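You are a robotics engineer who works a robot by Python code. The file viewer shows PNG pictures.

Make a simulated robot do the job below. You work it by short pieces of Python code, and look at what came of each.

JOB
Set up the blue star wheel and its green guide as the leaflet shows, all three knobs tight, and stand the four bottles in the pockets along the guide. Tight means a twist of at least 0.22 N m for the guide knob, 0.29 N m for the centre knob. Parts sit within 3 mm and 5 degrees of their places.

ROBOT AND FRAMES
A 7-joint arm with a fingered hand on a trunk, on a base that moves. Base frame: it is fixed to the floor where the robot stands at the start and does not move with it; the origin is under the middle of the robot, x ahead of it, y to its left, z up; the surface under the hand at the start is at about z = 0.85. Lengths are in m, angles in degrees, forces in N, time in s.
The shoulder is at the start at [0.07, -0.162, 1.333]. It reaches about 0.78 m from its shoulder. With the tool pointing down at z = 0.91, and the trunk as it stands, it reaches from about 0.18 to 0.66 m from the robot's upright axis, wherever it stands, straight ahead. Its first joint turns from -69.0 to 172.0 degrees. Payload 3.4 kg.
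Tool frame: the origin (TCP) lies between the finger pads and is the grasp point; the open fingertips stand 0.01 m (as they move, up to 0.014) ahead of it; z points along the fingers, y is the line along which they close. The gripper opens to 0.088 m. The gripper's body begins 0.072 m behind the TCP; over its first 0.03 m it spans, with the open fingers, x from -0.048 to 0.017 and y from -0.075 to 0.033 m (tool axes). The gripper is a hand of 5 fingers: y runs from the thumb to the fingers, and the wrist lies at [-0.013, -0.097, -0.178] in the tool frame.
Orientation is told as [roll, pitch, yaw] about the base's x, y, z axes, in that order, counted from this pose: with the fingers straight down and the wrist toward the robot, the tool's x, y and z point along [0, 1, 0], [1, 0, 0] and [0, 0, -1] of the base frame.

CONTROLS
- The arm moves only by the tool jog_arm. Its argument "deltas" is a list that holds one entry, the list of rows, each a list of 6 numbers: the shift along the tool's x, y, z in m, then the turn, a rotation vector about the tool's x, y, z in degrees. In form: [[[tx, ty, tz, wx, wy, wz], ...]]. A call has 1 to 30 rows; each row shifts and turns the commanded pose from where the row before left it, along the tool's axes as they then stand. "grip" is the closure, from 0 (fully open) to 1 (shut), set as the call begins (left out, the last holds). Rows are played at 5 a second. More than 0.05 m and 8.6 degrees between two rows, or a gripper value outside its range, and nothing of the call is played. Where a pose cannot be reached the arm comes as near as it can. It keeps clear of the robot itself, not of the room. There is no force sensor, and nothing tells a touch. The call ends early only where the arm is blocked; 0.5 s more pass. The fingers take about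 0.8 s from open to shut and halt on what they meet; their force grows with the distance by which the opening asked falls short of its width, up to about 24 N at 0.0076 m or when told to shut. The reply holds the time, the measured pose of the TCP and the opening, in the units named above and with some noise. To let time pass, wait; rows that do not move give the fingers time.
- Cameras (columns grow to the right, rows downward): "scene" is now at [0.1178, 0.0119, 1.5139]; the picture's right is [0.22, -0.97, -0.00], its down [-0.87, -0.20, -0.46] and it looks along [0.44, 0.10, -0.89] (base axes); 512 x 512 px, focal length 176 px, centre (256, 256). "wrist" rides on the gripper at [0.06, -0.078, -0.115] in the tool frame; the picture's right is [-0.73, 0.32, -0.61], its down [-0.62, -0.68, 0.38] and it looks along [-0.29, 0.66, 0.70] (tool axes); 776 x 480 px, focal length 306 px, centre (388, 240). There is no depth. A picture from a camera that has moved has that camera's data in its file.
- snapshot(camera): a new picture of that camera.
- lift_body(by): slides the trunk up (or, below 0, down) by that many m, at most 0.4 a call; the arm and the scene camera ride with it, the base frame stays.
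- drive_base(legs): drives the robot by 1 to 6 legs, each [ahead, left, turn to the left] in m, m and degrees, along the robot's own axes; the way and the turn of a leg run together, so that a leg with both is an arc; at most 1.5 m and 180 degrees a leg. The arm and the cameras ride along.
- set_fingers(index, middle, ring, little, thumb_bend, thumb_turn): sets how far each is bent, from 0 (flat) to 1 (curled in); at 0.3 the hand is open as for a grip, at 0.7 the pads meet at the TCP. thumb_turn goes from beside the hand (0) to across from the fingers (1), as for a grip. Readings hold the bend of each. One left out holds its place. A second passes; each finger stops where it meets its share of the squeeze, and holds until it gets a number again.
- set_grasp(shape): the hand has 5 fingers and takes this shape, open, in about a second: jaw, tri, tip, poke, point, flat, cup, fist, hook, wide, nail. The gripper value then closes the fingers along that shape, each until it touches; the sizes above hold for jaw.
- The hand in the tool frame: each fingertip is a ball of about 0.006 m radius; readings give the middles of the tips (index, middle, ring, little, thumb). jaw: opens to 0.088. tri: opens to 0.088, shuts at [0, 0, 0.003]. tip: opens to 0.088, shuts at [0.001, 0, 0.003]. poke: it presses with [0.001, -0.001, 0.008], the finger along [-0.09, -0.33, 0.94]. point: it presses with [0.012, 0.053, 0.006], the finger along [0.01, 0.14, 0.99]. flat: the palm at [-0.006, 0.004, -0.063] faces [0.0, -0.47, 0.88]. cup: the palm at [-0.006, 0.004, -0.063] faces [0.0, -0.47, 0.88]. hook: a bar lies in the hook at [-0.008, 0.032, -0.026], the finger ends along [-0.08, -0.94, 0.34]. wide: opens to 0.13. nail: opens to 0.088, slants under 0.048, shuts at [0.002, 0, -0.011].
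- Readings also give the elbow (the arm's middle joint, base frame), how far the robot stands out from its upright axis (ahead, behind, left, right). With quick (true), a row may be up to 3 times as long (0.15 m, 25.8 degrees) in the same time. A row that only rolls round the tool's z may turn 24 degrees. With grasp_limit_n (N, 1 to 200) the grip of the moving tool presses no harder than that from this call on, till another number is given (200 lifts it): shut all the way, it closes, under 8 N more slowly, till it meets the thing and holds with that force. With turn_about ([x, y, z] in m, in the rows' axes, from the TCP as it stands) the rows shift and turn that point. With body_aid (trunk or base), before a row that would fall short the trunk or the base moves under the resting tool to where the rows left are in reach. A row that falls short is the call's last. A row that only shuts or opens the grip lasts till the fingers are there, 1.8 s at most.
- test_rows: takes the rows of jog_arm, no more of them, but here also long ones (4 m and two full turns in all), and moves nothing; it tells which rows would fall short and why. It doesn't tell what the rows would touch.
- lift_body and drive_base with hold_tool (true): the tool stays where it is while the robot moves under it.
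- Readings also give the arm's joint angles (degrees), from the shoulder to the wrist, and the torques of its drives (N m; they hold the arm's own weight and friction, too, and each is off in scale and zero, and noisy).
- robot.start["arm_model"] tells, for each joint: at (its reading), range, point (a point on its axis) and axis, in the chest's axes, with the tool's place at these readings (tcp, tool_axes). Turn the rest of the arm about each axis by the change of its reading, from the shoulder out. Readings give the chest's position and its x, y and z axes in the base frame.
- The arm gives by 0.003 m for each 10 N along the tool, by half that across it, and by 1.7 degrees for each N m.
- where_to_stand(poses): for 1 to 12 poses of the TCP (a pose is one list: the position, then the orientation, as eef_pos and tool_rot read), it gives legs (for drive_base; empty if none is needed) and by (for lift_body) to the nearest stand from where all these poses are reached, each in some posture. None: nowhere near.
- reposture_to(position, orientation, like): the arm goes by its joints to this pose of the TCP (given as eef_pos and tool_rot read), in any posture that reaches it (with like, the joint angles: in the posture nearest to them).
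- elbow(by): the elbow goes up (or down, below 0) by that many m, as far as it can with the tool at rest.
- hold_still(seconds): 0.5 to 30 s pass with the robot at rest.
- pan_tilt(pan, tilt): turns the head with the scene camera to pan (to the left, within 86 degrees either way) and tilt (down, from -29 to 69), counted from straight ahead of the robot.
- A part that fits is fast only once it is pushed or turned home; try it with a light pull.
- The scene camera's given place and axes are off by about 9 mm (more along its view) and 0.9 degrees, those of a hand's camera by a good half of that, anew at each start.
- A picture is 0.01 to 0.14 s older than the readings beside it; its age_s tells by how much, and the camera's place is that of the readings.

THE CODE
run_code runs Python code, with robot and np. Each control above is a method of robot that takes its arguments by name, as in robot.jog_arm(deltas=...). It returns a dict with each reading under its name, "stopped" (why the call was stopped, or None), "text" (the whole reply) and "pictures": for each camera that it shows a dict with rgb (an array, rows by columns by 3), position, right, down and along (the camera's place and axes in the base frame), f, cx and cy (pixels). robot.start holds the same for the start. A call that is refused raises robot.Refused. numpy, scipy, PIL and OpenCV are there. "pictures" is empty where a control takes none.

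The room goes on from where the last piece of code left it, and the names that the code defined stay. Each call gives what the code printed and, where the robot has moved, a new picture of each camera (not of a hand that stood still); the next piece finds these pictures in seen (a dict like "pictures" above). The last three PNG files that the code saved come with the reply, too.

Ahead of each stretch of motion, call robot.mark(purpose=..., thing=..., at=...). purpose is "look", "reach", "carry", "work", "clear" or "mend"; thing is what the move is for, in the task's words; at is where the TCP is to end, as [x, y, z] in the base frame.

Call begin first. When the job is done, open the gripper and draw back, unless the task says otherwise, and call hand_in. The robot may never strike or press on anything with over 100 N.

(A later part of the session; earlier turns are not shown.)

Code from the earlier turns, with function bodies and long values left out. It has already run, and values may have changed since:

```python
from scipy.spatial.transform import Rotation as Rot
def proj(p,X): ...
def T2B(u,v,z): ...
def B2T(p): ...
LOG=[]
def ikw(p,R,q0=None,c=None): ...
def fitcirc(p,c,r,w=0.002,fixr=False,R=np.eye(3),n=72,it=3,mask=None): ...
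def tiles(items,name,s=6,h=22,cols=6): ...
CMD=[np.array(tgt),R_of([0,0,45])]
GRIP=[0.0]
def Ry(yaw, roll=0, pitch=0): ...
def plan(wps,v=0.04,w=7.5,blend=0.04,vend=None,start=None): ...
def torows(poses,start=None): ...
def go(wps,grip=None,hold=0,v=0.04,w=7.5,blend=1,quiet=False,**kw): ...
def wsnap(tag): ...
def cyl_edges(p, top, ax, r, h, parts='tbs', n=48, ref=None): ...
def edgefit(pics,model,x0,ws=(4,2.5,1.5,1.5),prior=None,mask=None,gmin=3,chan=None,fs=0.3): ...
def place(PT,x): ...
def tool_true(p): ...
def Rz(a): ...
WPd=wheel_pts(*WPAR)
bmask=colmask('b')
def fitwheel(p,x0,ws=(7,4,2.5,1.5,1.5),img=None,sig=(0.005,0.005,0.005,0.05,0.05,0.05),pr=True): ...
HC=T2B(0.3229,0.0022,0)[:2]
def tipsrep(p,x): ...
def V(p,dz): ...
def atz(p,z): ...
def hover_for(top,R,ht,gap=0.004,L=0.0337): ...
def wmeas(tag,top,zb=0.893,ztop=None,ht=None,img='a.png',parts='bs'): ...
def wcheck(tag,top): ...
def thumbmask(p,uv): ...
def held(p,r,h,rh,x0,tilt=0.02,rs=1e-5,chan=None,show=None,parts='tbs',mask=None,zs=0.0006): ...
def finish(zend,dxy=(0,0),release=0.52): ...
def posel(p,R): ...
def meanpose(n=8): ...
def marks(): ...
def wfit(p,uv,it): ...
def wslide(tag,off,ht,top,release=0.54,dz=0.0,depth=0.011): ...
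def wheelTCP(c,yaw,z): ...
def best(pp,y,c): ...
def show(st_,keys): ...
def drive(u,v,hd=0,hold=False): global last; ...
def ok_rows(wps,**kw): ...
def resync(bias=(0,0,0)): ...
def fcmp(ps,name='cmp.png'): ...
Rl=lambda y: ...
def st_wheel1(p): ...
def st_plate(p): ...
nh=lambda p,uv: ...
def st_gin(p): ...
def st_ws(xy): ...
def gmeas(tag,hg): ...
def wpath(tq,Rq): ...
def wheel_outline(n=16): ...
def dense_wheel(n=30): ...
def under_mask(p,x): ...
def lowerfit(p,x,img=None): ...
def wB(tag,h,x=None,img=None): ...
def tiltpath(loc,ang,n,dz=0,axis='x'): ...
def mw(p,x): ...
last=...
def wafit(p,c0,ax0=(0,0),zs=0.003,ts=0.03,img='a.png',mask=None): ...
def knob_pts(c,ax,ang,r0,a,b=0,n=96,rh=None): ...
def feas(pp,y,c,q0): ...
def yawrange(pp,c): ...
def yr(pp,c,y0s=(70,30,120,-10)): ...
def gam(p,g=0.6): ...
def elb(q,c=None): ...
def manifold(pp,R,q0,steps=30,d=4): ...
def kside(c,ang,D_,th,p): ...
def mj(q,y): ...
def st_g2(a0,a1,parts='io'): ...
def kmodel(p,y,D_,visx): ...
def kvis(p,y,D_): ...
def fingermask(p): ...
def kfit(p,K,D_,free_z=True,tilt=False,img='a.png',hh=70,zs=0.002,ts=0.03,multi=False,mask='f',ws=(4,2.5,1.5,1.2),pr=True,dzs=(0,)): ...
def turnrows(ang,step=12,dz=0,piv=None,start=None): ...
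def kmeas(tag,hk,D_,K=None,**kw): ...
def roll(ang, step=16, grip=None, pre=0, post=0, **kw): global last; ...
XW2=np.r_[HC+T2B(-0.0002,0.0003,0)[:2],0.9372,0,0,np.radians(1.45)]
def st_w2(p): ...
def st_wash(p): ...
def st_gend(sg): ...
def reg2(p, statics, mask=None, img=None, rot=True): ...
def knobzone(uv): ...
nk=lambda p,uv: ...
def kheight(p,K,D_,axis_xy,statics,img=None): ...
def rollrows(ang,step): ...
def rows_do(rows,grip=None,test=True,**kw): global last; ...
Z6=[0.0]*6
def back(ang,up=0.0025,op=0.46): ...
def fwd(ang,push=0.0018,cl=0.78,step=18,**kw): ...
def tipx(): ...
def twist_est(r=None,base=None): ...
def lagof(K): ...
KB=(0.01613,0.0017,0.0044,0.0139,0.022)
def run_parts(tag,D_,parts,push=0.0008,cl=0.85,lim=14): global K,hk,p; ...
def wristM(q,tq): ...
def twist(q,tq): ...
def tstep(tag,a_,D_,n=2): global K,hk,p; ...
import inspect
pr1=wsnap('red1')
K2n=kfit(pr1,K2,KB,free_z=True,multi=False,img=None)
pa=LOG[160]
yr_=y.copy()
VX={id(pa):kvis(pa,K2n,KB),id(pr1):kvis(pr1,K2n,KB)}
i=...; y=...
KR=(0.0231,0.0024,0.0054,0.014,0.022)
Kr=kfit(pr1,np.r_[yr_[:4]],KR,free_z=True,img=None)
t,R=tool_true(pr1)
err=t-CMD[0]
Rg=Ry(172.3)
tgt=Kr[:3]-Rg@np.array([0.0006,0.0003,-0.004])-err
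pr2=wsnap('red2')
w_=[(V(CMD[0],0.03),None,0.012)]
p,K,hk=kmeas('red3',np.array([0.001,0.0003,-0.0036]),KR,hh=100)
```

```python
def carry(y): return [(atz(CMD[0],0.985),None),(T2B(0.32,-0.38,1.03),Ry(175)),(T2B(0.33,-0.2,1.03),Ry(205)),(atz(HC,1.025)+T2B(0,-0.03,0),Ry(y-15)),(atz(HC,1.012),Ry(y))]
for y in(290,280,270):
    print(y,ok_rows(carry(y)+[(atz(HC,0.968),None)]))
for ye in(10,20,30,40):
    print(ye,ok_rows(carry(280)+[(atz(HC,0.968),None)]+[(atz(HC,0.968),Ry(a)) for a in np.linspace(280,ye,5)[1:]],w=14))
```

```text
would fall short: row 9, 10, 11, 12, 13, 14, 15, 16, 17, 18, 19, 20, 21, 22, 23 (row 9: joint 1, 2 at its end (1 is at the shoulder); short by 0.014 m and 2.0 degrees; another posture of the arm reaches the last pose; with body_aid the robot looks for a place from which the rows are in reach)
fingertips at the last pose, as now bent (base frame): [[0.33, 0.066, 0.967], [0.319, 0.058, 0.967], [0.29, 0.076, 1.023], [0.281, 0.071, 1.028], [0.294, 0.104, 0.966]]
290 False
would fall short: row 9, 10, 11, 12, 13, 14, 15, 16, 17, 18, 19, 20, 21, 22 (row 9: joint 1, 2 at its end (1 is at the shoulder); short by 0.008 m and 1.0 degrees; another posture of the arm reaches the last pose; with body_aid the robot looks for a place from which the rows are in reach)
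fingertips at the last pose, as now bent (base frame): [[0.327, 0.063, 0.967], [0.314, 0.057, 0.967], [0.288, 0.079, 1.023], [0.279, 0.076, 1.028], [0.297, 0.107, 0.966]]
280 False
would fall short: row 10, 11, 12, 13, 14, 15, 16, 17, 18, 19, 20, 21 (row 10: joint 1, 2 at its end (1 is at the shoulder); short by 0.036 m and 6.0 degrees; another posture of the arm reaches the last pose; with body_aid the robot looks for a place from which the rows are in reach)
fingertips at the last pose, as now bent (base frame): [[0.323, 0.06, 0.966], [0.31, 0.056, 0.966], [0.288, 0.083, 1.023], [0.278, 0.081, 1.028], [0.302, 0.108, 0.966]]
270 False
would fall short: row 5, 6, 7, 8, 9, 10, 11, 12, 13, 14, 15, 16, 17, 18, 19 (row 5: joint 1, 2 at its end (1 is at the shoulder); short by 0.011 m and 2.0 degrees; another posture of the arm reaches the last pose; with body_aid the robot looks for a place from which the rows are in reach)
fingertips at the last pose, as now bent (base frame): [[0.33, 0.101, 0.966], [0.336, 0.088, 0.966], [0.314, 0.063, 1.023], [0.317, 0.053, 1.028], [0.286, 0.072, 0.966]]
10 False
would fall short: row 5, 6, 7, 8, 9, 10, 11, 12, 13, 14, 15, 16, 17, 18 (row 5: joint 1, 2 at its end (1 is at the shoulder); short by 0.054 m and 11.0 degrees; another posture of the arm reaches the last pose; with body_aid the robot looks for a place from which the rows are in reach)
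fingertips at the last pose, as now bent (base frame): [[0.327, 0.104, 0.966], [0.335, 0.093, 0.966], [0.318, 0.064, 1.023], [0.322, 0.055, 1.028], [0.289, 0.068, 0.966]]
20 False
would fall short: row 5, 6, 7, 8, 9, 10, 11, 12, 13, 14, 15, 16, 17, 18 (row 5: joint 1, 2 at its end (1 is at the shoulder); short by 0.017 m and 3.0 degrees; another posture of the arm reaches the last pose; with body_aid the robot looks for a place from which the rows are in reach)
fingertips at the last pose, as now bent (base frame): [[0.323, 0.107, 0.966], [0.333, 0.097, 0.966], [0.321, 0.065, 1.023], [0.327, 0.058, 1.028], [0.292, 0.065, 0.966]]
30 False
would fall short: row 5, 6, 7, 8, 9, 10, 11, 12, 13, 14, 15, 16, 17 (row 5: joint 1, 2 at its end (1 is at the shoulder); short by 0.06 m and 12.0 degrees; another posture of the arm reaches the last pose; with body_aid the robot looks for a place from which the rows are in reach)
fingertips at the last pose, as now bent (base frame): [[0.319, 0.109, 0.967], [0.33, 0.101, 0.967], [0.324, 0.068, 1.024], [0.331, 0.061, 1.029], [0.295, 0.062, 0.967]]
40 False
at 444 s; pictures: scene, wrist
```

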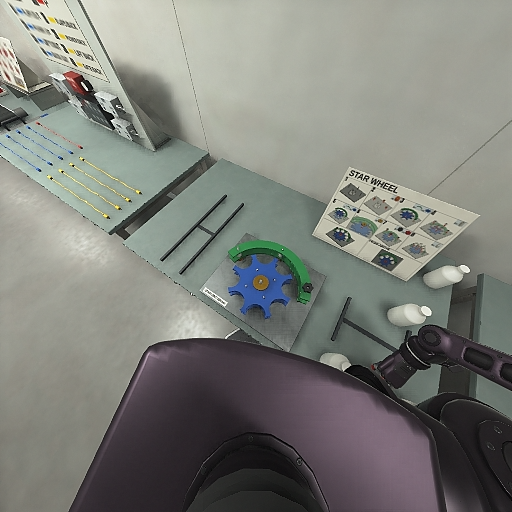

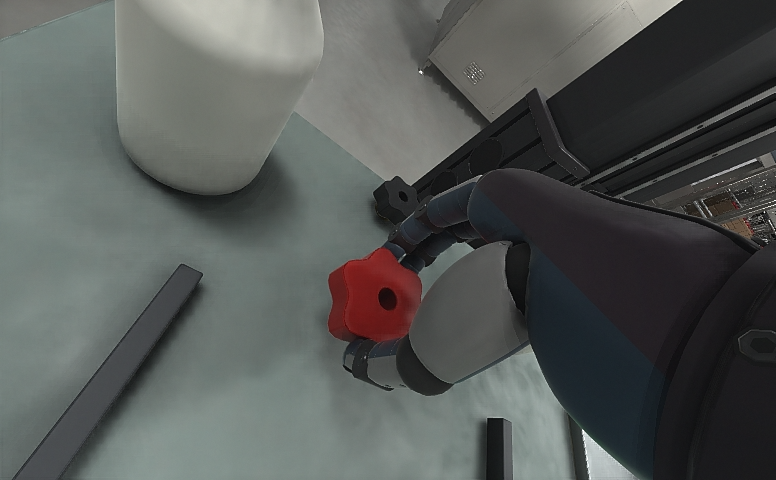

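```python
def okq(wps,**kw):
    P=plan(wps,**kw);k=int(np.ceil(len(P)/30));P=P[::-1][::k][::-1]
    t_=robot.test_rows(deltas=[torows(P)])['text'];return t_.startswith('every row'),t_[:110]
def carry(y,ym,um,z): return [(atz(CMD[0],0.96),None),(T2B(0.335,-0.40,z),Ry(170)),(T2B(um,-0.2,z),Ry(ym)),(atz(HC,1.015)+T2B(0.01,-0.03,0),Ry((y+ym)/2+10)),(atz(HC,1.008),Ry(y))]
for y in (280,250,220):
  for ym,um,z in[(172,0.38,1.015),(185,0.40,1.015),(160,0.36,1.015),(172,0.34,1.015)]:
    print(y,ym,um,z,okq(carry(y,ym,um,z)+[(atz(HC,0.968),None)]))
P=plan(carry(280,172,0.38,1.015)+[(atz(HC,0.968),None)]);q=np.array(last['joint angles'])
for a in P[::2]+[P[-1]]:
    q,e,er=ikw(a[0],a[1],q);print(B2T(a[0]).round(3),round(posel(*a)[5]-15)%360,q.round(0),round(e,4),elb(q).round(3))
```

```text
280 172 0.38 1.015 (True, 'every row is in reach\nfingertips at the last pose, as now bent (base frame): [[0.327, 0.063, 0.966], [0.314, 0')
280 185 0.4 1.015 (True, 'every row is in reach\nfingertips at the last pose, as now bent (base frame): [[0.327, 0.063, 0.966], [0.314, 0')
280 160 0.36 1.015 (True, 'every row is in reach\nfingertips at the last pose, as now bent (base frame): [[0.327, 0.063, 0.966], [0.314, 0')
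280 172 0.34 1.015 (True, 'every row is in reach\nfingertips at the last pose, as now bent (base frame): [[0.327, 0.063, 0.967], [0.314, 0')
250 172 0.38 1.015 (True, 'every row is in reach\nfingertips at the last pose, as now bent (base frame): [[0.314, 0.057, 0.966], [0.3, 0.0')
250 185 0.4 1.015 (True, 'every row is in reach\nfingertips at the last pose, as now bent (base frame): [[0.314, 0.057, 0.967], [0.3, 0.0')
250 160 0.36 1.015 (True, 'every row is in reach\nfingertips at the last pose, as now bent (base frame): [[0.314, 0.057, 0.966], [0.3, 0.0')
250 172 0.34 1.015 (True, 'every row is in reach\nfingertips at the last pose, as now bent (base frame): [[0.314, 0.057, 0.966], [0.3, 0.0')
220 172 0.38 1.015 (True, 'every row is in reach\nfingertips at the last pose, as now bent (base frame): [[0.3, 0.058, 0.966], [0.289, 0.0')
220 185 0.4 1.015 (True, 'every row is in reach\nfingertips at the last pose, as now bent (base frame): [[0.3, 0.058, 0.966], [0.289, 0.0')
220 160 0.36 1.015 (True, 'every row is in reach\nfingertips at the last pose, as now bent (base frame): [[0.3, 0.058, 0.966], [0.289, 0.0')
220 172 0.34 1.015 (True, 'every row is in reach\nfingertips at the last pose, as now bent (base frame): [[0.3, 0.058, 0.966], [0.289, 0.0')
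[ 0.304 -0.45   0.916] 172 [  64.   86. -121.  106.  101.  -62. -143.] 0.0 [ 0.295 -0.554  1.31 ]
[ 0.317 -0.43   0.982] 171 [  70.   93. -113.  116.  101.  -75. -136.] 0.0 [ 0.268 -0.568  1.33 ]
[ 0.341 -0.371  1.015] 170 [  87.   87. -121.  121.  106.  -79. -124.] 0.0 [ 0.3   -0.553  1.327]
[ 0.358 -0.296  1.015] 171 [  86.   73. -119.  120.  109.  -73. -113.] 0.0 [ 0.364 -0.508  1.321]
[ 0.375 -0.22   1.015] 172 [  85.   58. -116.  115.  113.  -69. -106.] 0.0 [ 0.415 -0.447  1.314]
[ 0.372 -0.171  1.015] 183 [  84.   46. -114.  112.  114.  -72. -107.] 0.0 [ 0.444 -0.389  1.308]
[ 0.362 -0.132  1.015] 197 [  84.   34. -114.  109.  113.  -76. -111.] 0.0 [ 0.46  -0.33   1.303]
[ 0.351 -0.093  1.015] 212 [  86.   22. -116.  105.  115.  -79. -117.] 0.0 [ 0.464 -0.264  1.308]
[ 0.34  -0.054  1.015] 226 [  90.    9. -121.   99.  118.  -79. -127.] 0.0 [ 0.455 -0.194  1.328]
[ 0.332 -0.025  1.014] 241 [  94.   -3. -126.   94.  121.  -79. -138.] 0.0 [ 0.433 -0.137  1.346]
[ 0.329 -0.015  1.012] 255 [  96.   -9. -129.   94.  120.  -79. -147.] 0.0 [ 0.414 -0.106  1.358]
[ 0.325 -0.005  1.01 ] 270 [  98.  -15. -131.   94.  117.  -79. -156.] 0.0 [ 0.396 -0.082  1.365]
[0.323 0.002 0.987] 280 [  95.  -19. -134.   93.  111.  -78. -161.] 0.0 [ 0.383 -0.067  1.35 ]
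[0.323 0.002 0.968] 280 [  92.  -20. -136.   90.  110.  -77. -161.] 0.0 [ 0.381 -0.064  1.335]
at 444 s; pictures: scene, wrist
```

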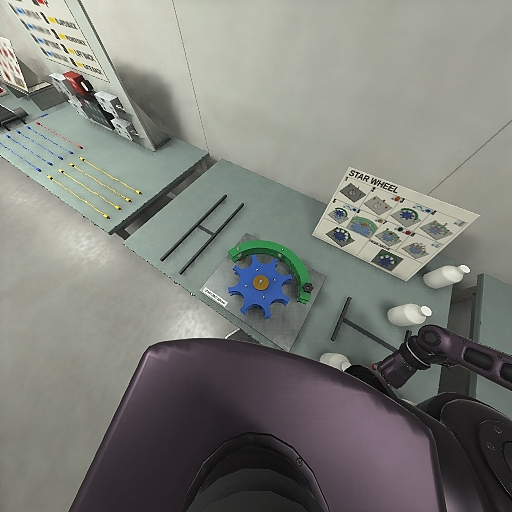

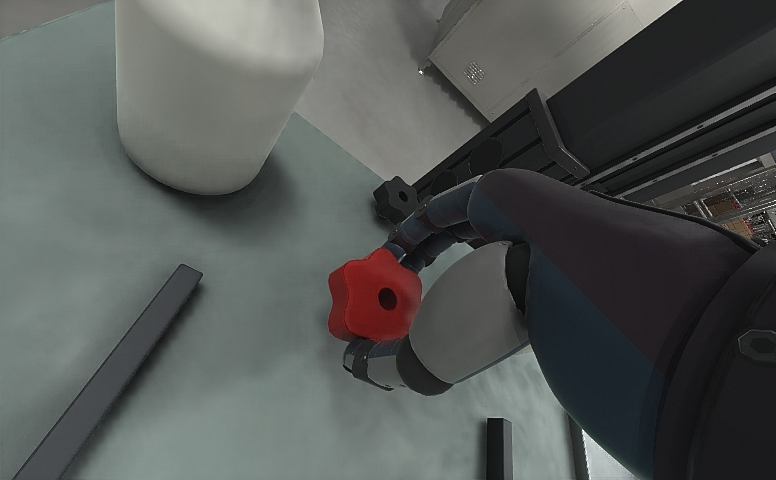

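```python
w_=[(atz(CMD[0],0.96),None),(T2B(0.335,-0.40,1.015),Ry(170)),(T2B(0.345,-0.2,1.015),Ry(172)),(atz(HC,1.008)+T2B(0,-0.016,0),Ry(275))]
for ye in(20,35,50):
    print(ye,okq(w_+[(atz(HC,0.968),None)]+[(atz(HC,0.968),Ry(a)) for a in np.linspace(275,ye,5)[1:]],w=12))
if ok_rows(w_): go(w_)
p,K,hk=kmeas('red4',hk,KR,hh=120);print(hk,last['fingertips'])
```

```text
20 (True, 'every row is in reach\nfingertips at the last pose, as now bent (base frame): [[0.327, 0.104, 0.966], [0.335, 0')
35 (True, 'every row is in reach\nfingertips at the last pose, as now bent (base frame): [[0.321, 0.108, 0.966], [0.332, 0')
50 (True, 'every row is in reach\nfingertips at the last pose, as now bent (base frame): [[0.314, 0.11, 0.966], [0.327, 0.')
t 449.6 stop None T [ 0.3209 -0.014   1.0094] err mm [-2.  -0.2  1.4] rot [0.0, -0.3, -69.9] w 0.0365 q [96.2, -13.8, -130.2, 98.0, 111.2, -80.8, -154.9] tq [9.29, 1.17, 3.47, 0.22, 0.13, -0.39, 0.04]
red4 knob [ 0.3228 -0.013   1.0138] lobe 5.0 tilt [0.3 0.3] in tool [ 1.2 -0.7 -3.9] 93 129 0.2 [0.05 0.14 0.19]
   bottom [ 0.3226 -0.0131  0.9918] lobe vs hand -0.1
[ 0.00116807 -0.00073484 -0.00394428] [[0.0075, 0.026, 0.0041], [-0.0077, 0.0258, 0.0035], [-0.0219, -0.0041, -0.0553], [-0.0311, -0.0039, -0.0593], [0.0001, -0.0274, 0.0019]]
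at 450 s; pictures: scene, wrist, a.png
```

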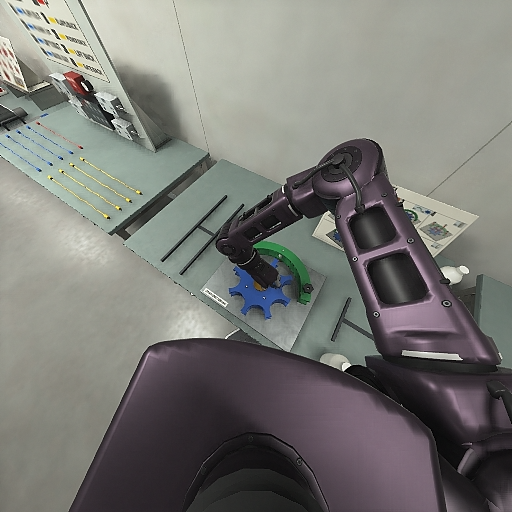

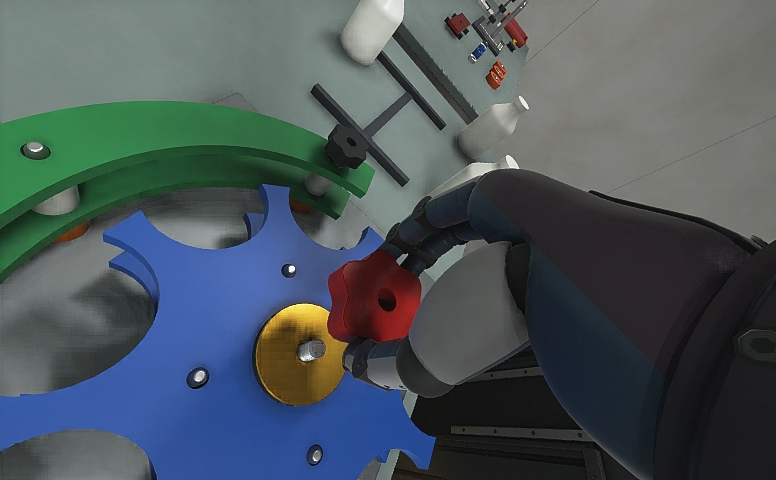

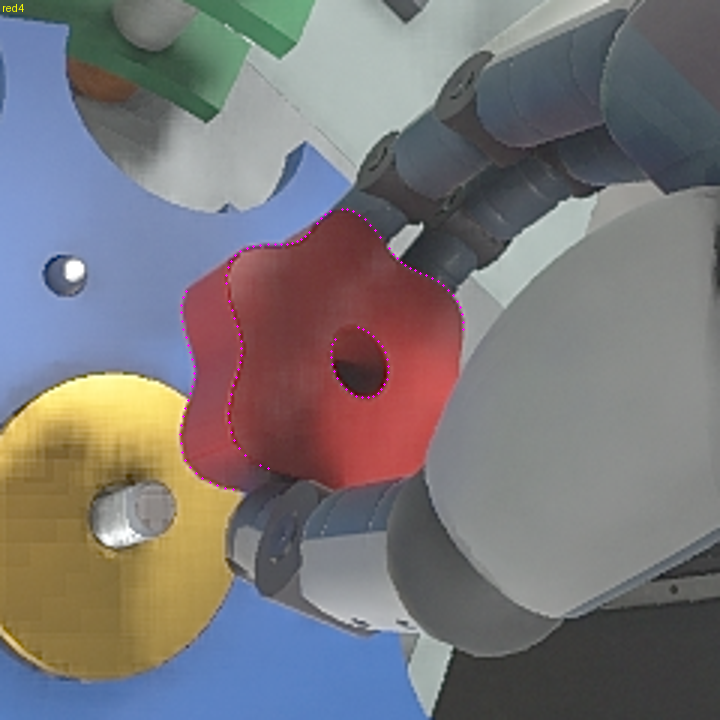

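```python
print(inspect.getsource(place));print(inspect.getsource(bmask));print(WPd[0][:,2].min(),WPd[0][:,2].max(),WPd[0].shape)
for k_,v_ in list(globals().items()):
    if isinstance(v_,np.ndarray) and v_.shape==(6,) and np.linalg.norm(v_[:2]-HC[:2])<0.01: print(k_,B2T(v_[:3]).round(4),np.degrees(v_[3:]).round(2))
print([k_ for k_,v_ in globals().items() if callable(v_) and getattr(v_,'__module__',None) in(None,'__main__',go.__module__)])
```

```text
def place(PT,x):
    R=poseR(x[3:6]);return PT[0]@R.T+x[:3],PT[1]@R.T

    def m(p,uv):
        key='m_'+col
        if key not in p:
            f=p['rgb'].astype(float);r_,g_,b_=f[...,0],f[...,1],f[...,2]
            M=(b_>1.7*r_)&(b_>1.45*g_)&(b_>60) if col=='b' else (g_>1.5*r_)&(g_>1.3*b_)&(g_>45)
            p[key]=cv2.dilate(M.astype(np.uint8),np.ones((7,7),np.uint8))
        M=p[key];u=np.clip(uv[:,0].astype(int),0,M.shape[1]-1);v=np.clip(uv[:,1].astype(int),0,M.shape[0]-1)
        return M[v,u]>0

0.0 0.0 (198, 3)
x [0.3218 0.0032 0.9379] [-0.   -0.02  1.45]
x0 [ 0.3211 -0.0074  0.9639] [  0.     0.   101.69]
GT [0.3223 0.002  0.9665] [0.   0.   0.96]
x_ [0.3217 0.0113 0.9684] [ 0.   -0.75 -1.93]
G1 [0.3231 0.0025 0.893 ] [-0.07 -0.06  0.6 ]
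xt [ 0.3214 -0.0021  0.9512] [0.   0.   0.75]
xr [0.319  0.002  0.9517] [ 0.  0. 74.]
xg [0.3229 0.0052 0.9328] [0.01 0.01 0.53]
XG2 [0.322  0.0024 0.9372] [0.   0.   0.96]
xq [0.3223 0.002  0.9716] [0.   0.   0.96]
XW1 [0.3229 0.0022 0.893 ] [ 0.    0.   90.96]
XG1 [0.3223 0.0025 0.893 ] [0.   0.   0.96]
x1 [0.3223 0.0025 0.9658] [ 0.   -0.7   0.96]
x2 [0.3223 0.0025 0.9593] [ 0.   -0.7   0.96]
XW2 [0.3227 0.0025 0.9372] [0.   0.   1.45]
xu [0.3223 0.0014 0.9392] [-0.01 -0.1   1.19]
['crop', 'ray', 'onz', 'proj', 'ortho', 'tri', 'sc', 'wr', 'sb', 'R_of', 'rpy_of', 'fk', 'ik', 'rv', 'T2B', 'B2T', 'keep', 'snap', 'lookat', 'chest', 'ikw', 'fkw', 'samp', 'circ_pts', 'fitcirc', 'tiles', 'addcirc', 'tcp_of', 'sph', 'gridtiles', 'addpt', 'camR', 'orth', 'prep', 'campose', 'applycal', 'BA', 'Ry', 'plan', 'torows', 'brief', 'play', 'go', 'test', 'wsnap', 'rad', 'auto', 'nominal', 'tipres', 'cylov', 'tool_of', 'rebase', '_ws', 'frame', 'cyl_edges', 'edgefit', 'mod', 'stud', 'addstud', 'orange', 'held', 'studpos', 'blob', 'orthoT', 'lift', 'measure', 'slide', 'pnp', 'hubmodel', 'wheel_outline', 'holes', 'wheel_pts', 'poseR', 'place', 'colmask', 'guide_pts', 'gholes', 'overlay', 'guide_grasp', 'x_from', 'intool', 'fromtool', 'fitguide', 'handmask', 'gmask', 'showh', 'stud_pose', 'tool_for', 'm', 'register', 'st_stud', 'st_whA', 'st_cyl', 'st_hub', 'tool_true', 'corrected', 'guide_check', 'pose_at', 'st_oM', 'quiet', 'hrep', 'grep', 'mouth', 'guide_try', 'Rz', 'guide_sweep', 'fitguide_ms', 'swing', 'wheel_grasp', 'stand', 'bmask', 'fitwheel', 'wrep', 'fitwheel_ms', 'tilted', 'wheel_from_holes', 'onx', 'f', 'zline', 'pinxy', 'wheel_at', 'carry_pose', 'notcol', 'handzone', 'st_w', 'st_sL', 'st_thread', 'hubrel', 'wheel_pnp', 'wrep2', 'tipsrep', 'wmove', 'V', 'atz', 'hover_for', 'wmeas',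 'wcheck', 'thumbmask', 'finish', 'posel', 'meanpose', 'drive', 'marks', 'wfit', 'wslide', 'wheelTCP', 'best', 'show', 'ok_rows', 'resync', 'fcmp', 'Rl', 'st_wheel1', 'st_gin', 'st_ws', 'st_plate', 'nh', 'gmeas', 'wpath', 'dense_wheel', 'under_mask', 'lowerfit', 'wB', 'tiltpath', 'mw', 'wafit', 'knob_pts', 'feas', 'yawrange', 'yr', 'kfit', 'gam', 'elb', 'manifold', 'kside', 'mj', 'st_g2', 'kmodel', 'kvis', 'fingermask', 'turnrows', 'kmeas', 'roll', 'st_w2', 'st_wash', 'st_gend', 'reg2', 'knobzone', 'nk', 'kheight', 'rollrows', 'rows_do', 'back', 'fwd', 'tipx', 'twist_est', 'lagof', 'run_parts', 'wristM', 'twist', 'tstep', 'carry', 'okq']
at 450 s; pictures: none, as the robot has not moved
```

```python
xw,_=fitwheel(p,XW2,sig=(0.005,0.005,0.005,0.01,0.01,0.05))
zt=0.9618+xw[2]-0.9372
ys,i=edgefit(p,lambda p,y:cyl_edges(p,np.r_[y[:2],zt],np.array([0,0,1.]),y[2],0.016,parts='fs'),np.r_[xw[:2],0.005],ws=(2.5,1.5,1.2))
print(B2T(np.r_[ys[:2],zt]).round(4),ys[2],i['med'],i['sd'])
c_,r_,m_,o_=fitcirc(p,np.r_[xw[:2],xw[2]+0.008],0.028,w=0.003);print(B2T(c_).round(4),r_,m_,o_)
tiles([(gam(p),proj(p,np.r_[ys[:2],zt][None])[0],[proj(p,cyl_edges(p,np.r_[ys[:2],zt],np.array([0,0,1.]),ys[2],0.016,parts='ts')[0])],'stud')],'a.png',h=30,s=12)
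```

```text
wheel [0.322  0.0037 0.939 ] [-0.09  0.09  1.48] 111 89 0.2 sd [0.04 0.04 0.11] [0.1  0.08 0.03]
[0.3226 0.0042 0.9636] 0.004780810968921502 0.1 [0.00004605 0.00006878 0.00003548]
[0.3224 0.0031 0.947 ] 0.02750587615315406 0.00015091912164491225 0.8472222222222222
at 450 s; pictures: a.png
```

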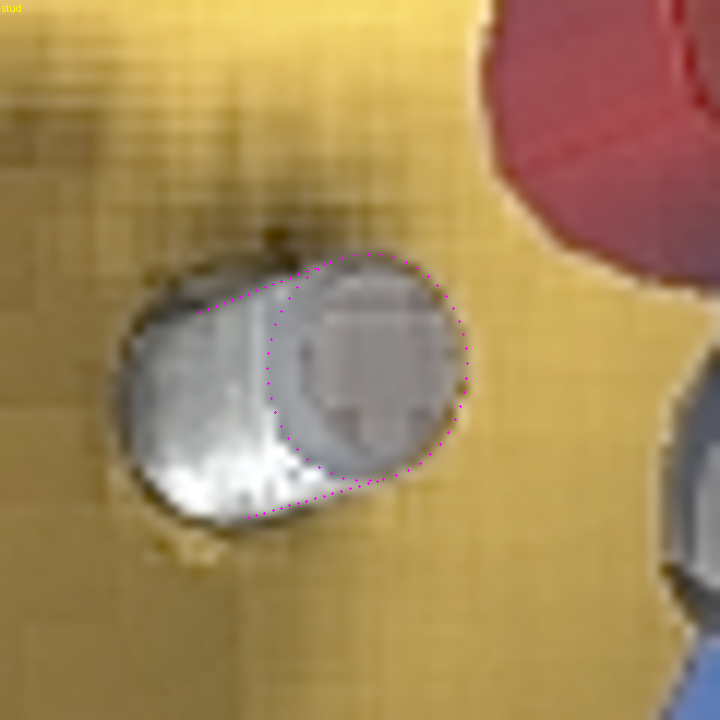

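```python
tg=CMD[0]+T2B(-0.0004,0.0167,-0.024)
w_=[(V(tg,0.008),None,0.012),(tg,None,0.006)]
if ok_rows(w_): go(w_)
def cmeas(tag):
    global p,K,hk,xw
    p,K,hk=kmeas(tag,hk,KR,hh=120);xw,_=fitwheel(p,xw,sig=(0.005,0.005,0.005,0.004,0.004,0.05),ws=(4,2.5,1.5,1.5))
    ax=np.r_[K[4:6],1];b=K[:3]-ax*KR[4];print('   bore - stud mm',(B2T(b-xw[:3])*1e3).round(1),' top over wheel',round((K[2]-xw[2])*1e3,1),'tips',tipx(),'lag',round(lagof(K),1))
cmeas('red5')
```

```text
t 450.9 stop None T [0.3204 0.0026 0.9861] err mm [-2.1 -0.3  2.1] rot [-0.1, -0.3, -69.9] w 0.0365 q [91.6, -16.7, -131.5, 90.8, 110.0, -81.5, -156.9] tq [9.58, 0.03, 3.43, 0.0, 0.1, -0.38, 0.03]
red5 knob [0.3218 0.0045 0.9899] lobe 5.1 tilt [-0.2  0. ] in tool [ 1.5 -1.3 -4.6] 90 130 0.22 [0.04 0.16 0.21]
   bottom [0.3219 0.0045 0.9679] lobe vs hand -0.1
wheel [0.3221 0.0044 0.9383] [-0.03  0.1   1.52] 115 92 0.2 sd [0.05 0.04 0.08] [0.08 0.06 0.03]
   bore - stud mm [-0.2  0.1 29.6]  top over wheel 51.6 tips [[7.5, 26.0], [-7.7, 25.8], [0.1, -27.4]] lag 0.1
at 451 s; pictures: scene, wrist, a.png
```

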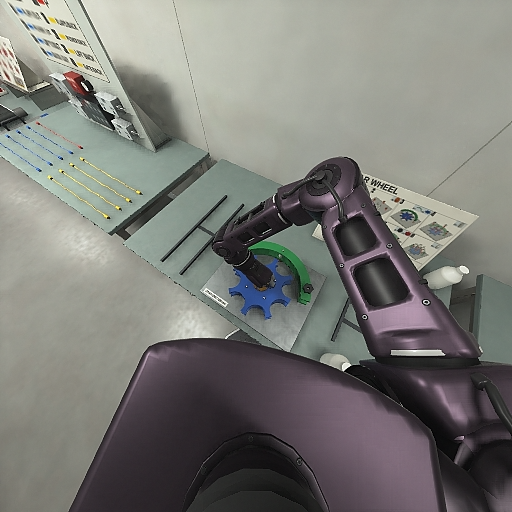

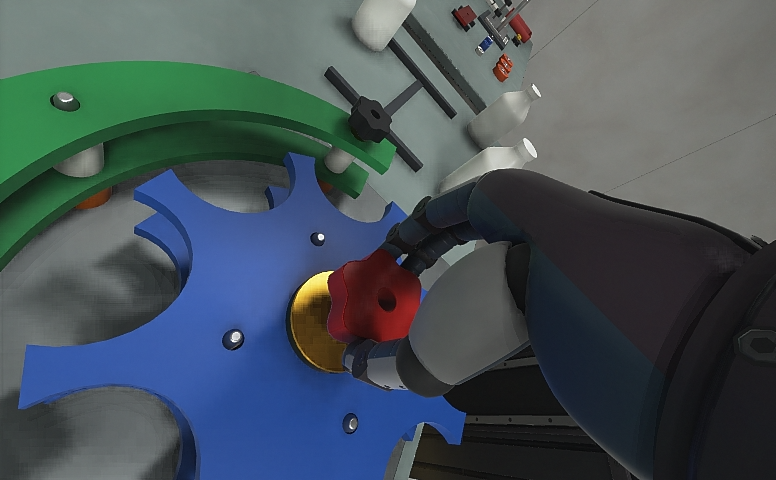

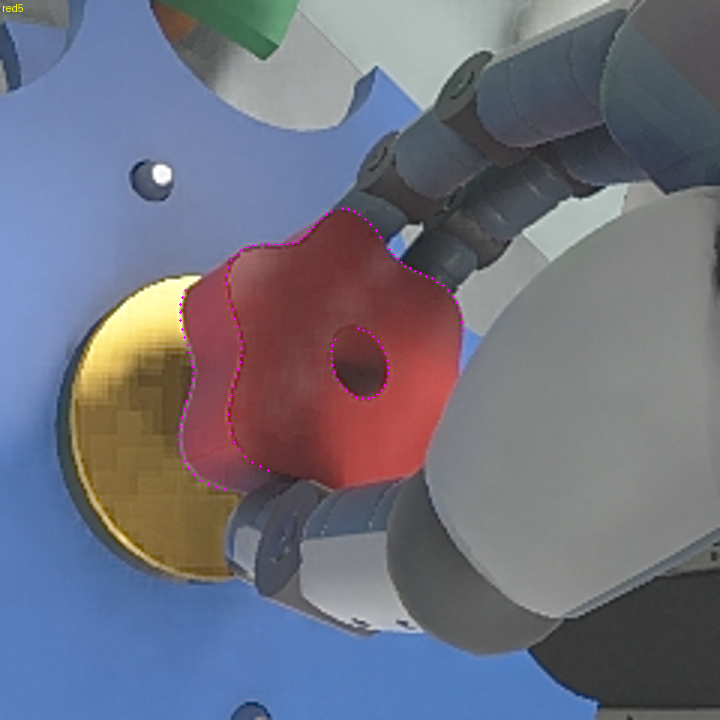

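```python
w_=[(V(CMD[0],-0.015),None,0.004)]
if ok_rows(w_): go(w_)
cmeas('red6')
```

```text
t 452.2 stop None T [0.32   0.002  0.9707] err mm [-2.5 -0.9  1.7] rot [0.0, -0.3, -69.9] w 0.0365 q [89.5, -17.1, -132.6, 89.1, 108.8, -81.1, -157.1] tq [7.67, 0.51, 2.42, 0.53, 0.21, -0.05, -0.06]
red6 knob [0.322  0.0039 0.9765] lobe 4.4 tilt [-0.2 -0.3] in tool [ 1.9 -1.4 -4.9] 99 133 0.21 [0.04 0.13 0.19]
   bottom [0.3221 0.004  0.9545] lobe vs hand -0.7
wheel [0.3216 0.0035 0.9378] [0.01 0.04 1.52] 110 89 0.2 sd [0.04 0.05 0.08] [0.07 0.05 0.03]
   bore - stud mm [ 0.5  0.5 16.7]  top over wheel 38.7 tips [[8.1, 25.1], [-7.5, 25.3], [0.1, -27.4]] lag -0.6
at 452 s; pictures: scene, wrist, a.png
```

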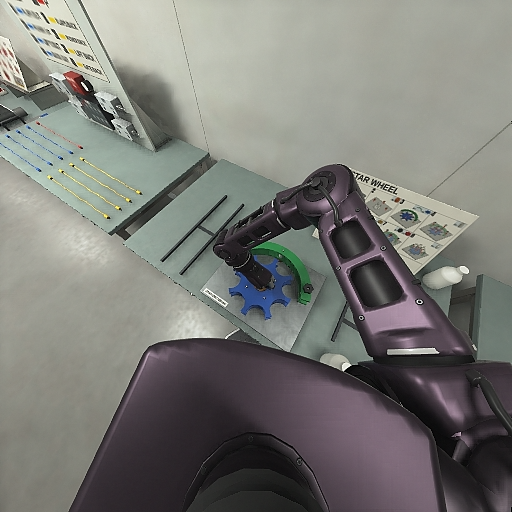

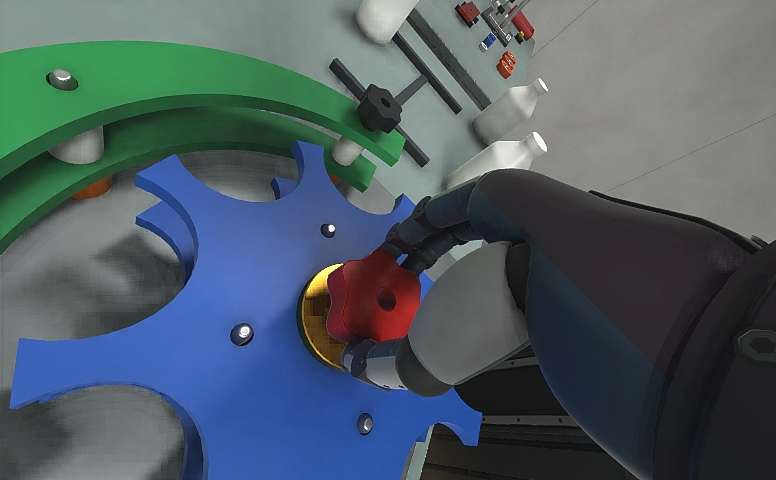

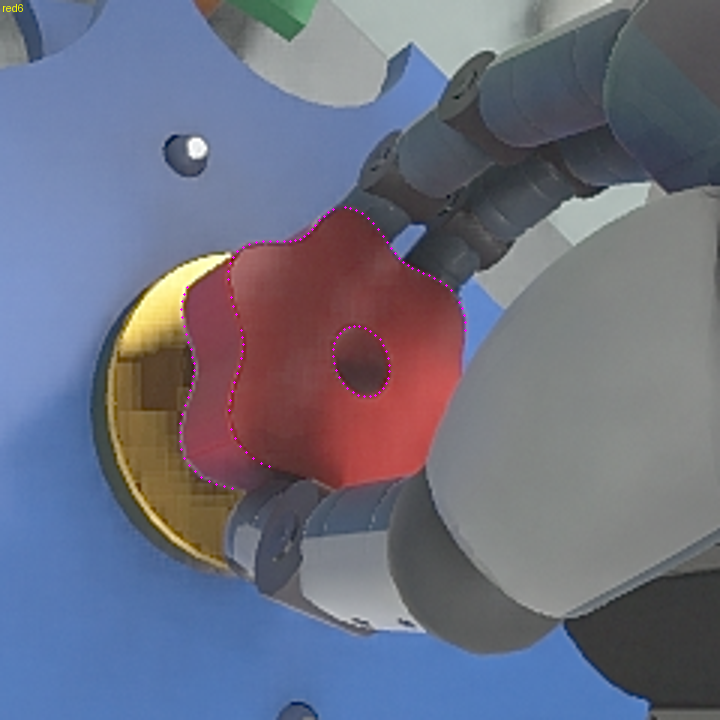

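```python
robot.mark(purpose='work',thing='red centre knob',at=[float(a) for a in atz(HC,0.963)])
def rows_shift(rows,d):
    # spread a shift d (base frame) over turning rows
    R=CMD[1].copy();out=[];n=len(rows)
    for r in rows:
        r=list(r);r[:3]=np.array(r[:3])+R.T@np.array(d)/n;out.append(r);R=R@Rot.from_rotvec(r[3:],degrees=True).as_matrix()
    return out
if rows_do(rows_shift(rollrows(100,14),T2B(0.0008,0,0))):
    print(twist(last['joint angles'],last['joint torques'])[0]);cmeas('red7')
```

```text
t 454.5 stop None T [0.3218 0.0022 0.9705] err mm [-1.5 -0.7  1.5] rot [0.0, 0.0, -169.7] w 0.0369 q [80.3, 13.2, -117.8, 93.5, 120.6, -55.1, -92.8] tq [9.1, 0.87, 3.17, 0.85, 0.11, -0.31, 0.06]
0.008935035760655345
red7 knob [0.3237 0.0017 0.9767] lobe 27.5 tilt [-1.4  1.3] in tool [ 0.5 -1.9 -6.4] 89 127 0.21 [0.17 0.06 0.25]
   bottom [0.3242 0.0012 0.9547] lobe vs hand 2.2
wheel [0.3226 0.003  0.9374] [ 0.18 -0.02  1.34] 115 85 0.22 sd [0.05 0.04 0.08] [0.06 0.07 0.03]
   bore - stud mm [ 1.5 -1.8 17.3]  top over wheel 39.3 tips [[7.0, 25.3], [-7.9, 26.8], [-2.5, -26.6]] lag 2.5
at 454 s; pictures: scene, wrist, a.png
```

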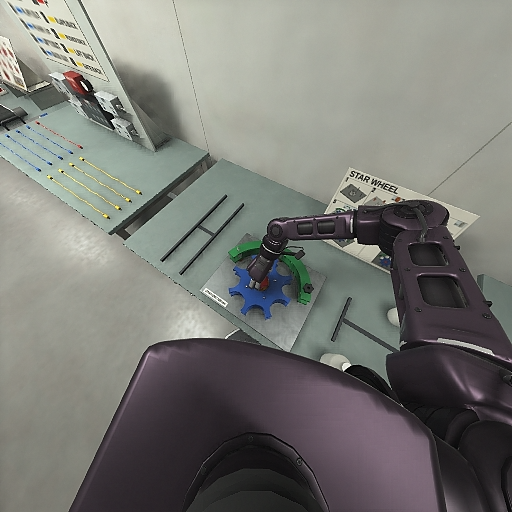

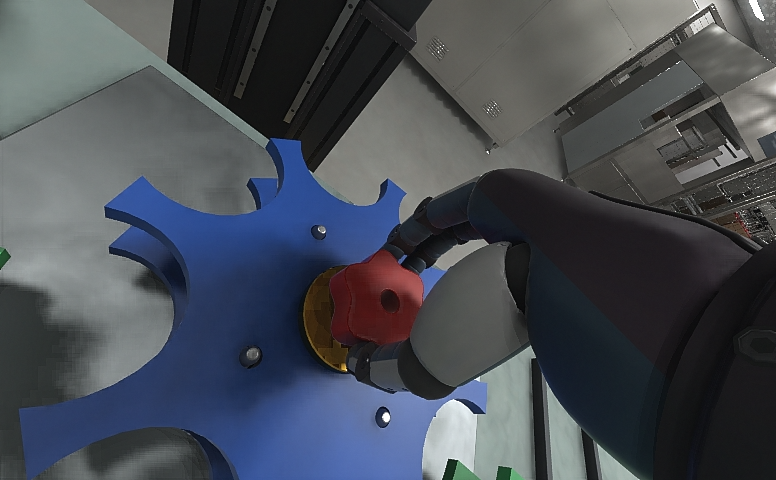

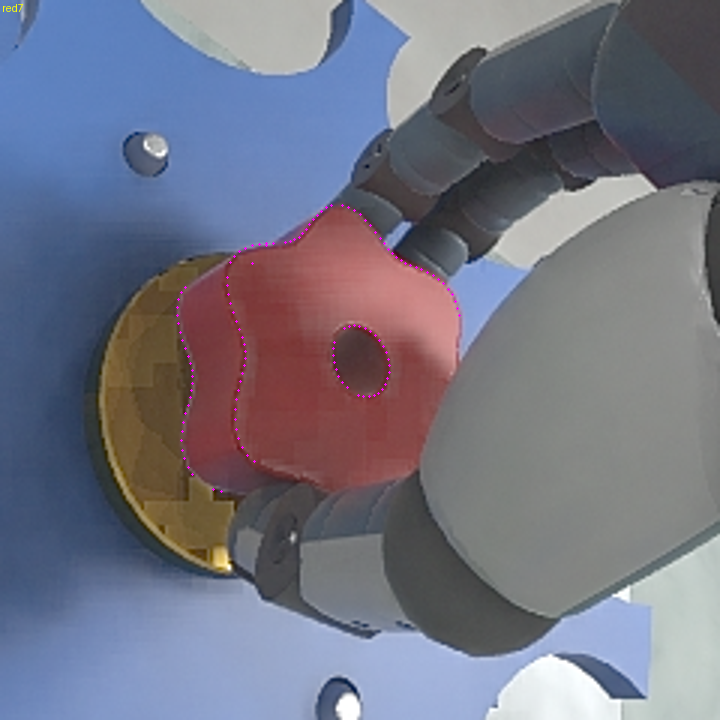

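```python
def onaxis(p,K,xy,D_):
    vx=kvis(p,K,D_);d=np.r_[xy[:2],0]-np.r_[K[:2],0];v=K[:3]-p['position'];z0=K[2]+v[2]*(d[:2]@v[:2])/(v[:2]@v[:2])
    y2,i=edgefit(p,lambda p,u:kmodel(p,np.r_[xy[:2],u[0],u[1],0,0],D_,vx),np.r_[z0,K[3]],ws=(2.5,1.5,1.2),gmin=1.2,mask=fingermask(p));return y2[0],i['med']
def cmeas(tag,img='a.png'):
    global p,K,hk,xw
    p,K,hk=kmeas(tag,np.array([0.001,-0.0005,-0.0045]),KR,hh=120,pr=False,img=img);xw,_=fitwheel(p,xw,sig=(0.005,0.005,0.005,0.002,0.002,0.05),ws=(4,2.5,1.5,1.5),pr=False)
    z,m_=onaxis(p,K,xw,KR);t,R=tool_true(p)
    print('  ',tag,'top over wheel',round((z-xw[2])*1e3,1),m_,'axis in tool',(R.T@(atz(xw,z)-t)*1e3).round(1),'wheel',round(np.degrees(xw[5]),2),'lobe',round(np.degrees(K[3])%60,1),'tips',tipx(),'lag',round(lagof(K),1),'twist',round(twist(last['joint angles'],last['joint torques'])[0],2))
    return lagof(K)
print(onaxis(p,K,xw,KR)[0]-xw[2])
if rows_do(rollrows(140,15)): cmeas('red8')
```

```text
0.03747407216170129
t 457.8 stop None T [0.3232 0.0014 0.9703] err mm [-0.1 -1.5  1.3] rot [-0.2, 0.1, 50.0] w 0.0372 q [88.2, -1.5, -139.2, 127.9, 24.4, -80.8, 138.9] tq [7.98, -1.02, 3.92, 2.23, -0.51, 0.43, 0.07]
   bottom [0.3221 0.0028 0.9528] lobe vs hand 0.1
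   red8 top over wheel 36.8 0.48 axis in tool [ 1.2  0.3 -4.1] wheel 0.88 lobe 5.1 tips [[7.3, 26.5], [-7.9, 25.0], [0.4, -25.7]] lag 0.1 twist -0.04
at 458 s; pictures: scene, wrist, a.png
```

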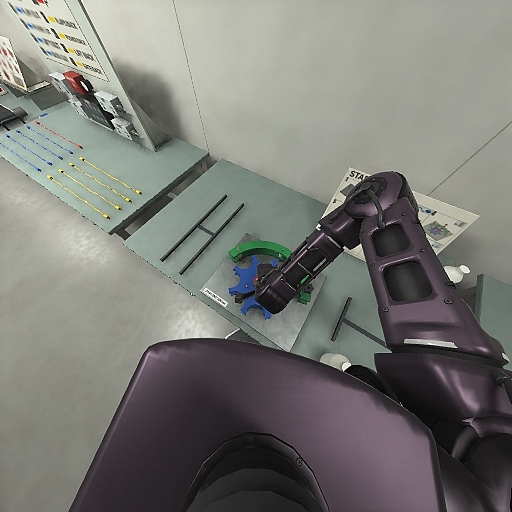

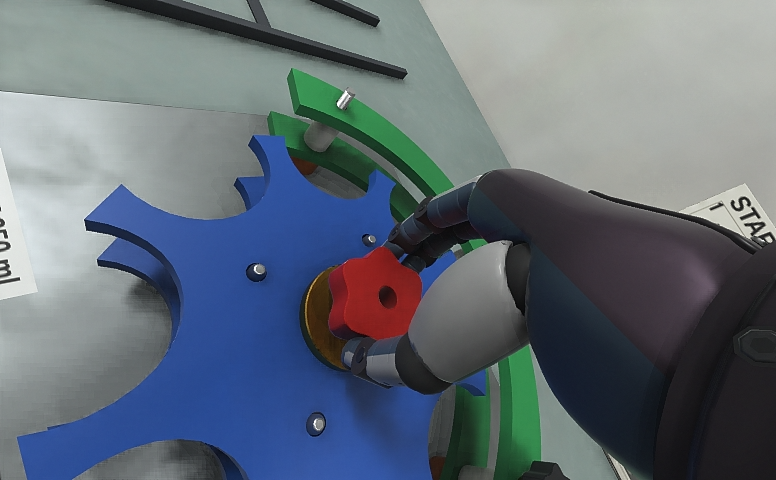

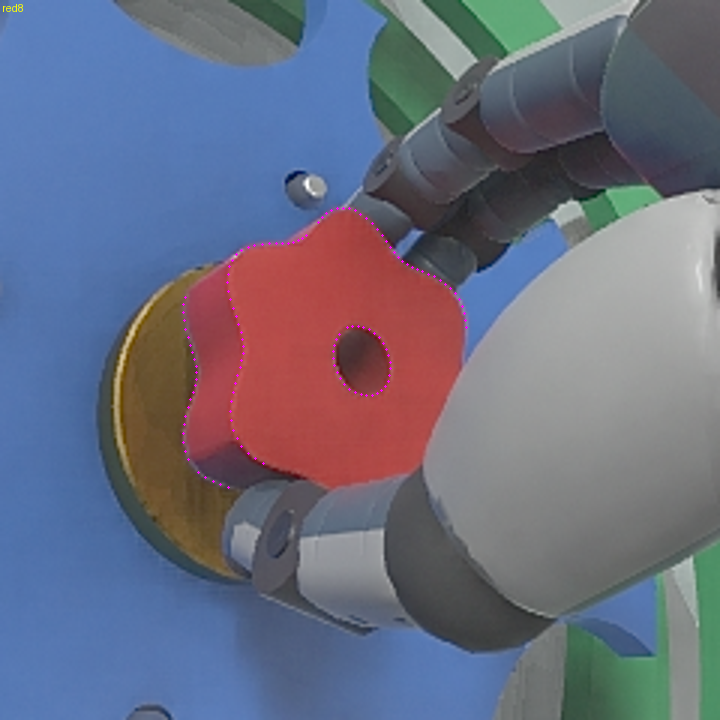

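```python
def rback(a,op=0.3): return rows_do([Z6,Z6]+rollrows(-a,22),grip=op)
def rfwd(a,pitch=0.0015,cl=0.66,step=19,**kw): return rows_do([Z6,Z6,Z6]+rows_shift(rollrows(a,step),[0,0,-pitch*a/360]),grip=cl,**kw)
lg=0
for j in range(2):
    if not rback(240):break
    if not rfwd(240):break
    lg=cmeas('redS%d'%j)
    if abs(lg)>8:break
```

```text
t 461.7 stop None T [0.323  0.0015 0.9698] err mm [-0.3 -1.4  0.8] rot [-0.1, 0.1, -69.5] w 0.0632 q [89.9, -16.5, -132.0, 89.7, -71.5, 81.3, 22.8] tq [9.11, -0.43, 3.33, -0.1, 0.22, 0.57, -0.02]
t 467.2 stop None T [0.3244 0.0006 0.9693] err mm [ 1.1 -2.3  1.3] rot [-0.6, 0.1, 50.3] w 0.0369 q [88.1, -1.3, -139.1, 127.9, 24.3, -80.9, 138.2] tq [7.91, -0.54, 2.57, 3.18, 0.41, 0.3, -0.08]
   bottom [0.3222 0.0011 0.9532] lobe vs hand -0.6
   redS0 top over wheel 35.8 0.31 axis in tool [ 0.7 -0.2 -5.1] wheel 1.46 lobe 4.7 tips [[6.5, 26.1], [-6.7, 24.6], [0.9, -25.9]] lag -0.3 twist -0.03
t 471.1 stop None T [0.3217 0.0009 0.969 ] err mm [-1.6 -2.   1. ] rot [-0.2, -0.4, -69.8] w 0.0636 q [89.4, -16.9, -132.8, 89.0, -71.3, 80.9, 22.6] tq [9.59, -0.23, 3.22, 0.09, 0.09, 0.58, 0.06]
t 476.6 stop None T [0.323  0.0025 0.9701] err mm [-0.3 -0.4  3.1] rot [0.3, -0.3, 49.9] w 0.0367 q [87.3, -1.1, -139.5, 127.5, 23.1, -81.1, 139.0] tq [7.55, -0.63, 2.51, 2.85, 0.33, 0.37, -0.08]
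   bottom [0.322  0.0014 0.9529] lobe vs hand -0.4
   redS1 top over wheel 34.8 0.3 axis in tool [ 0.7 -0.7 -5.3] wheel 1.35 lobe 4.4 tips [[7.3, 25.1], [-8.0, 24.3], [-0.7, -26.9]] lag -0.6 twist -0.05
at 477 s; pictures: scene, wrist, a.png
```

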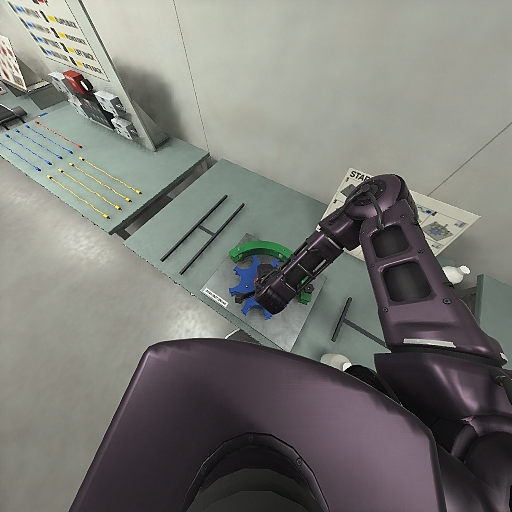

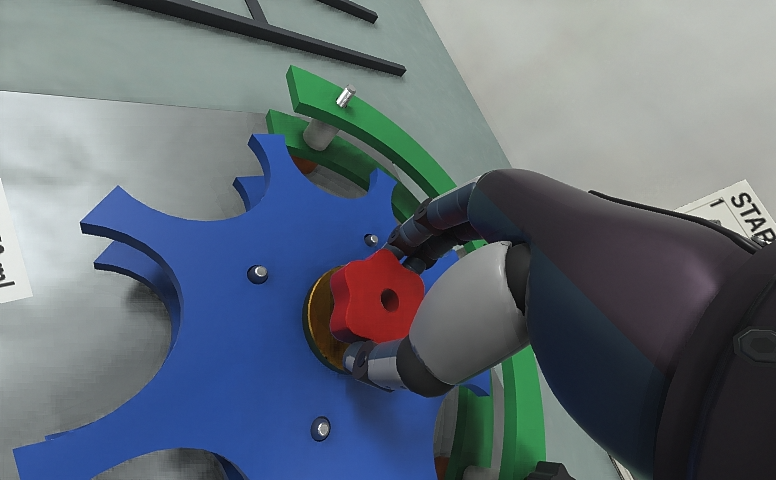

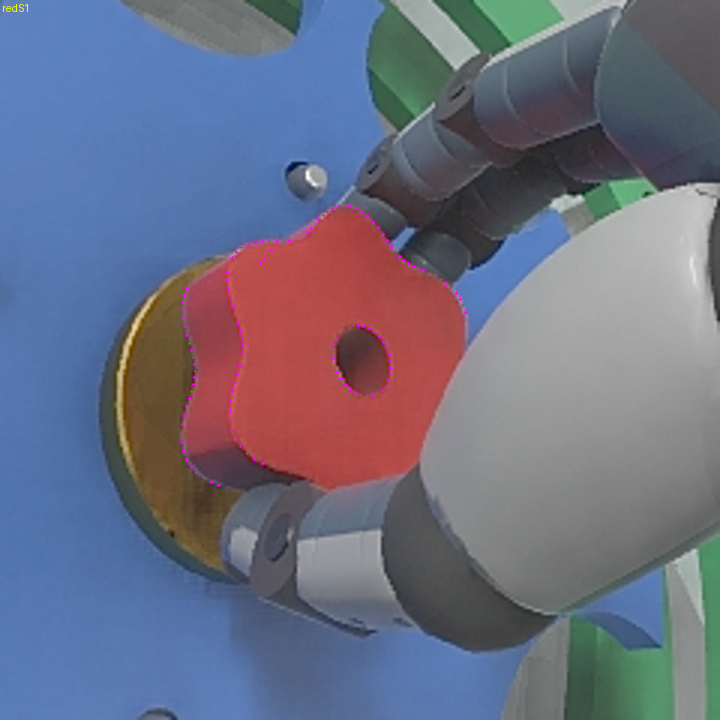

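```python
for j in range(2,4):
    if not rback(240):break
    if not rfwd(240):break
    lg=cmeas('redS%d'%j)
    if abs(lg)>8:break
```

```text
t 480.4 stop None T [0.3211 0.001  0.9668] err mm [-2.2 -1.9 -0.2] rot [-0.2, -0.1, -69.5] w 0.065 q [89.5, -16.9, -132.8, 89.2, -71.3, 80.7, 22.4] tq [9.86, 0.46, 3.48, 0.22, 0.08, 0.42, 0.0]
t 485.9 stop None T [0.3231 0.001  0.9656] err mm [-0.2 -1.9 -0.4] rot [-0.3, -0.2, 50.2] w 0.036 q [87.2, -1.4, -139.8, 127.3, 23.3, -81.0, 138.7] tq [7.18, -0.81, 2.59, 3.43, 0.44, 0.57, -0.06]
   bottom [0.3223 0.0016 0.9499] lobe vs hand -0.5
   redS2 top over wheel 33.8 0.29 axis in tool [ 0.9 -0.2 -5.8] wheel 1.35 lobe 4.7 tips [[8.0, 26.5], [-7.2, 24.9], [0.6, -26.3]] lag -0.3 twist -0.02
t 489.8 stop None T [0.3218 0.0006 0.9664] err mm [-1.5 -2.3  0.4] rot [0.0, 0.0, -69.6] w 0.0625 q [88.9, -16.4, -132.1, 89.2, -72.4, 81.5, 22.9] tq [9.05, -0.36, 3.34, -0.21, 0.2, 0.43, 0.04]
t 495.3 stop None T [0.3229 0.0031 0.9653] err mm [-0.4  0.2  0.3] rot [-0.2, -0.2, 50.1] w 0.0374 q [86.6, -1.2, -139.8, 126.8, 22.9, -81.0, 138.5] tq [7.39, -0.38, 2.17, 2.94, 0.5, 0.3, -0.1]
   bottom [0.3221 0.0023 0.9502] lobe vs hand -1.4
   redS3 top over wheel 32.8 0.3 axis in tool [ 0.8  0.1 -6.1] wheel 1.42 lobe 3.7 tips [[6.8, 25.7], [-7.9, 24.6], [0.6, -25.4]] lag -1.3 twist -0.04
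at 495 s; pictures: scene, wrist, a.png
```

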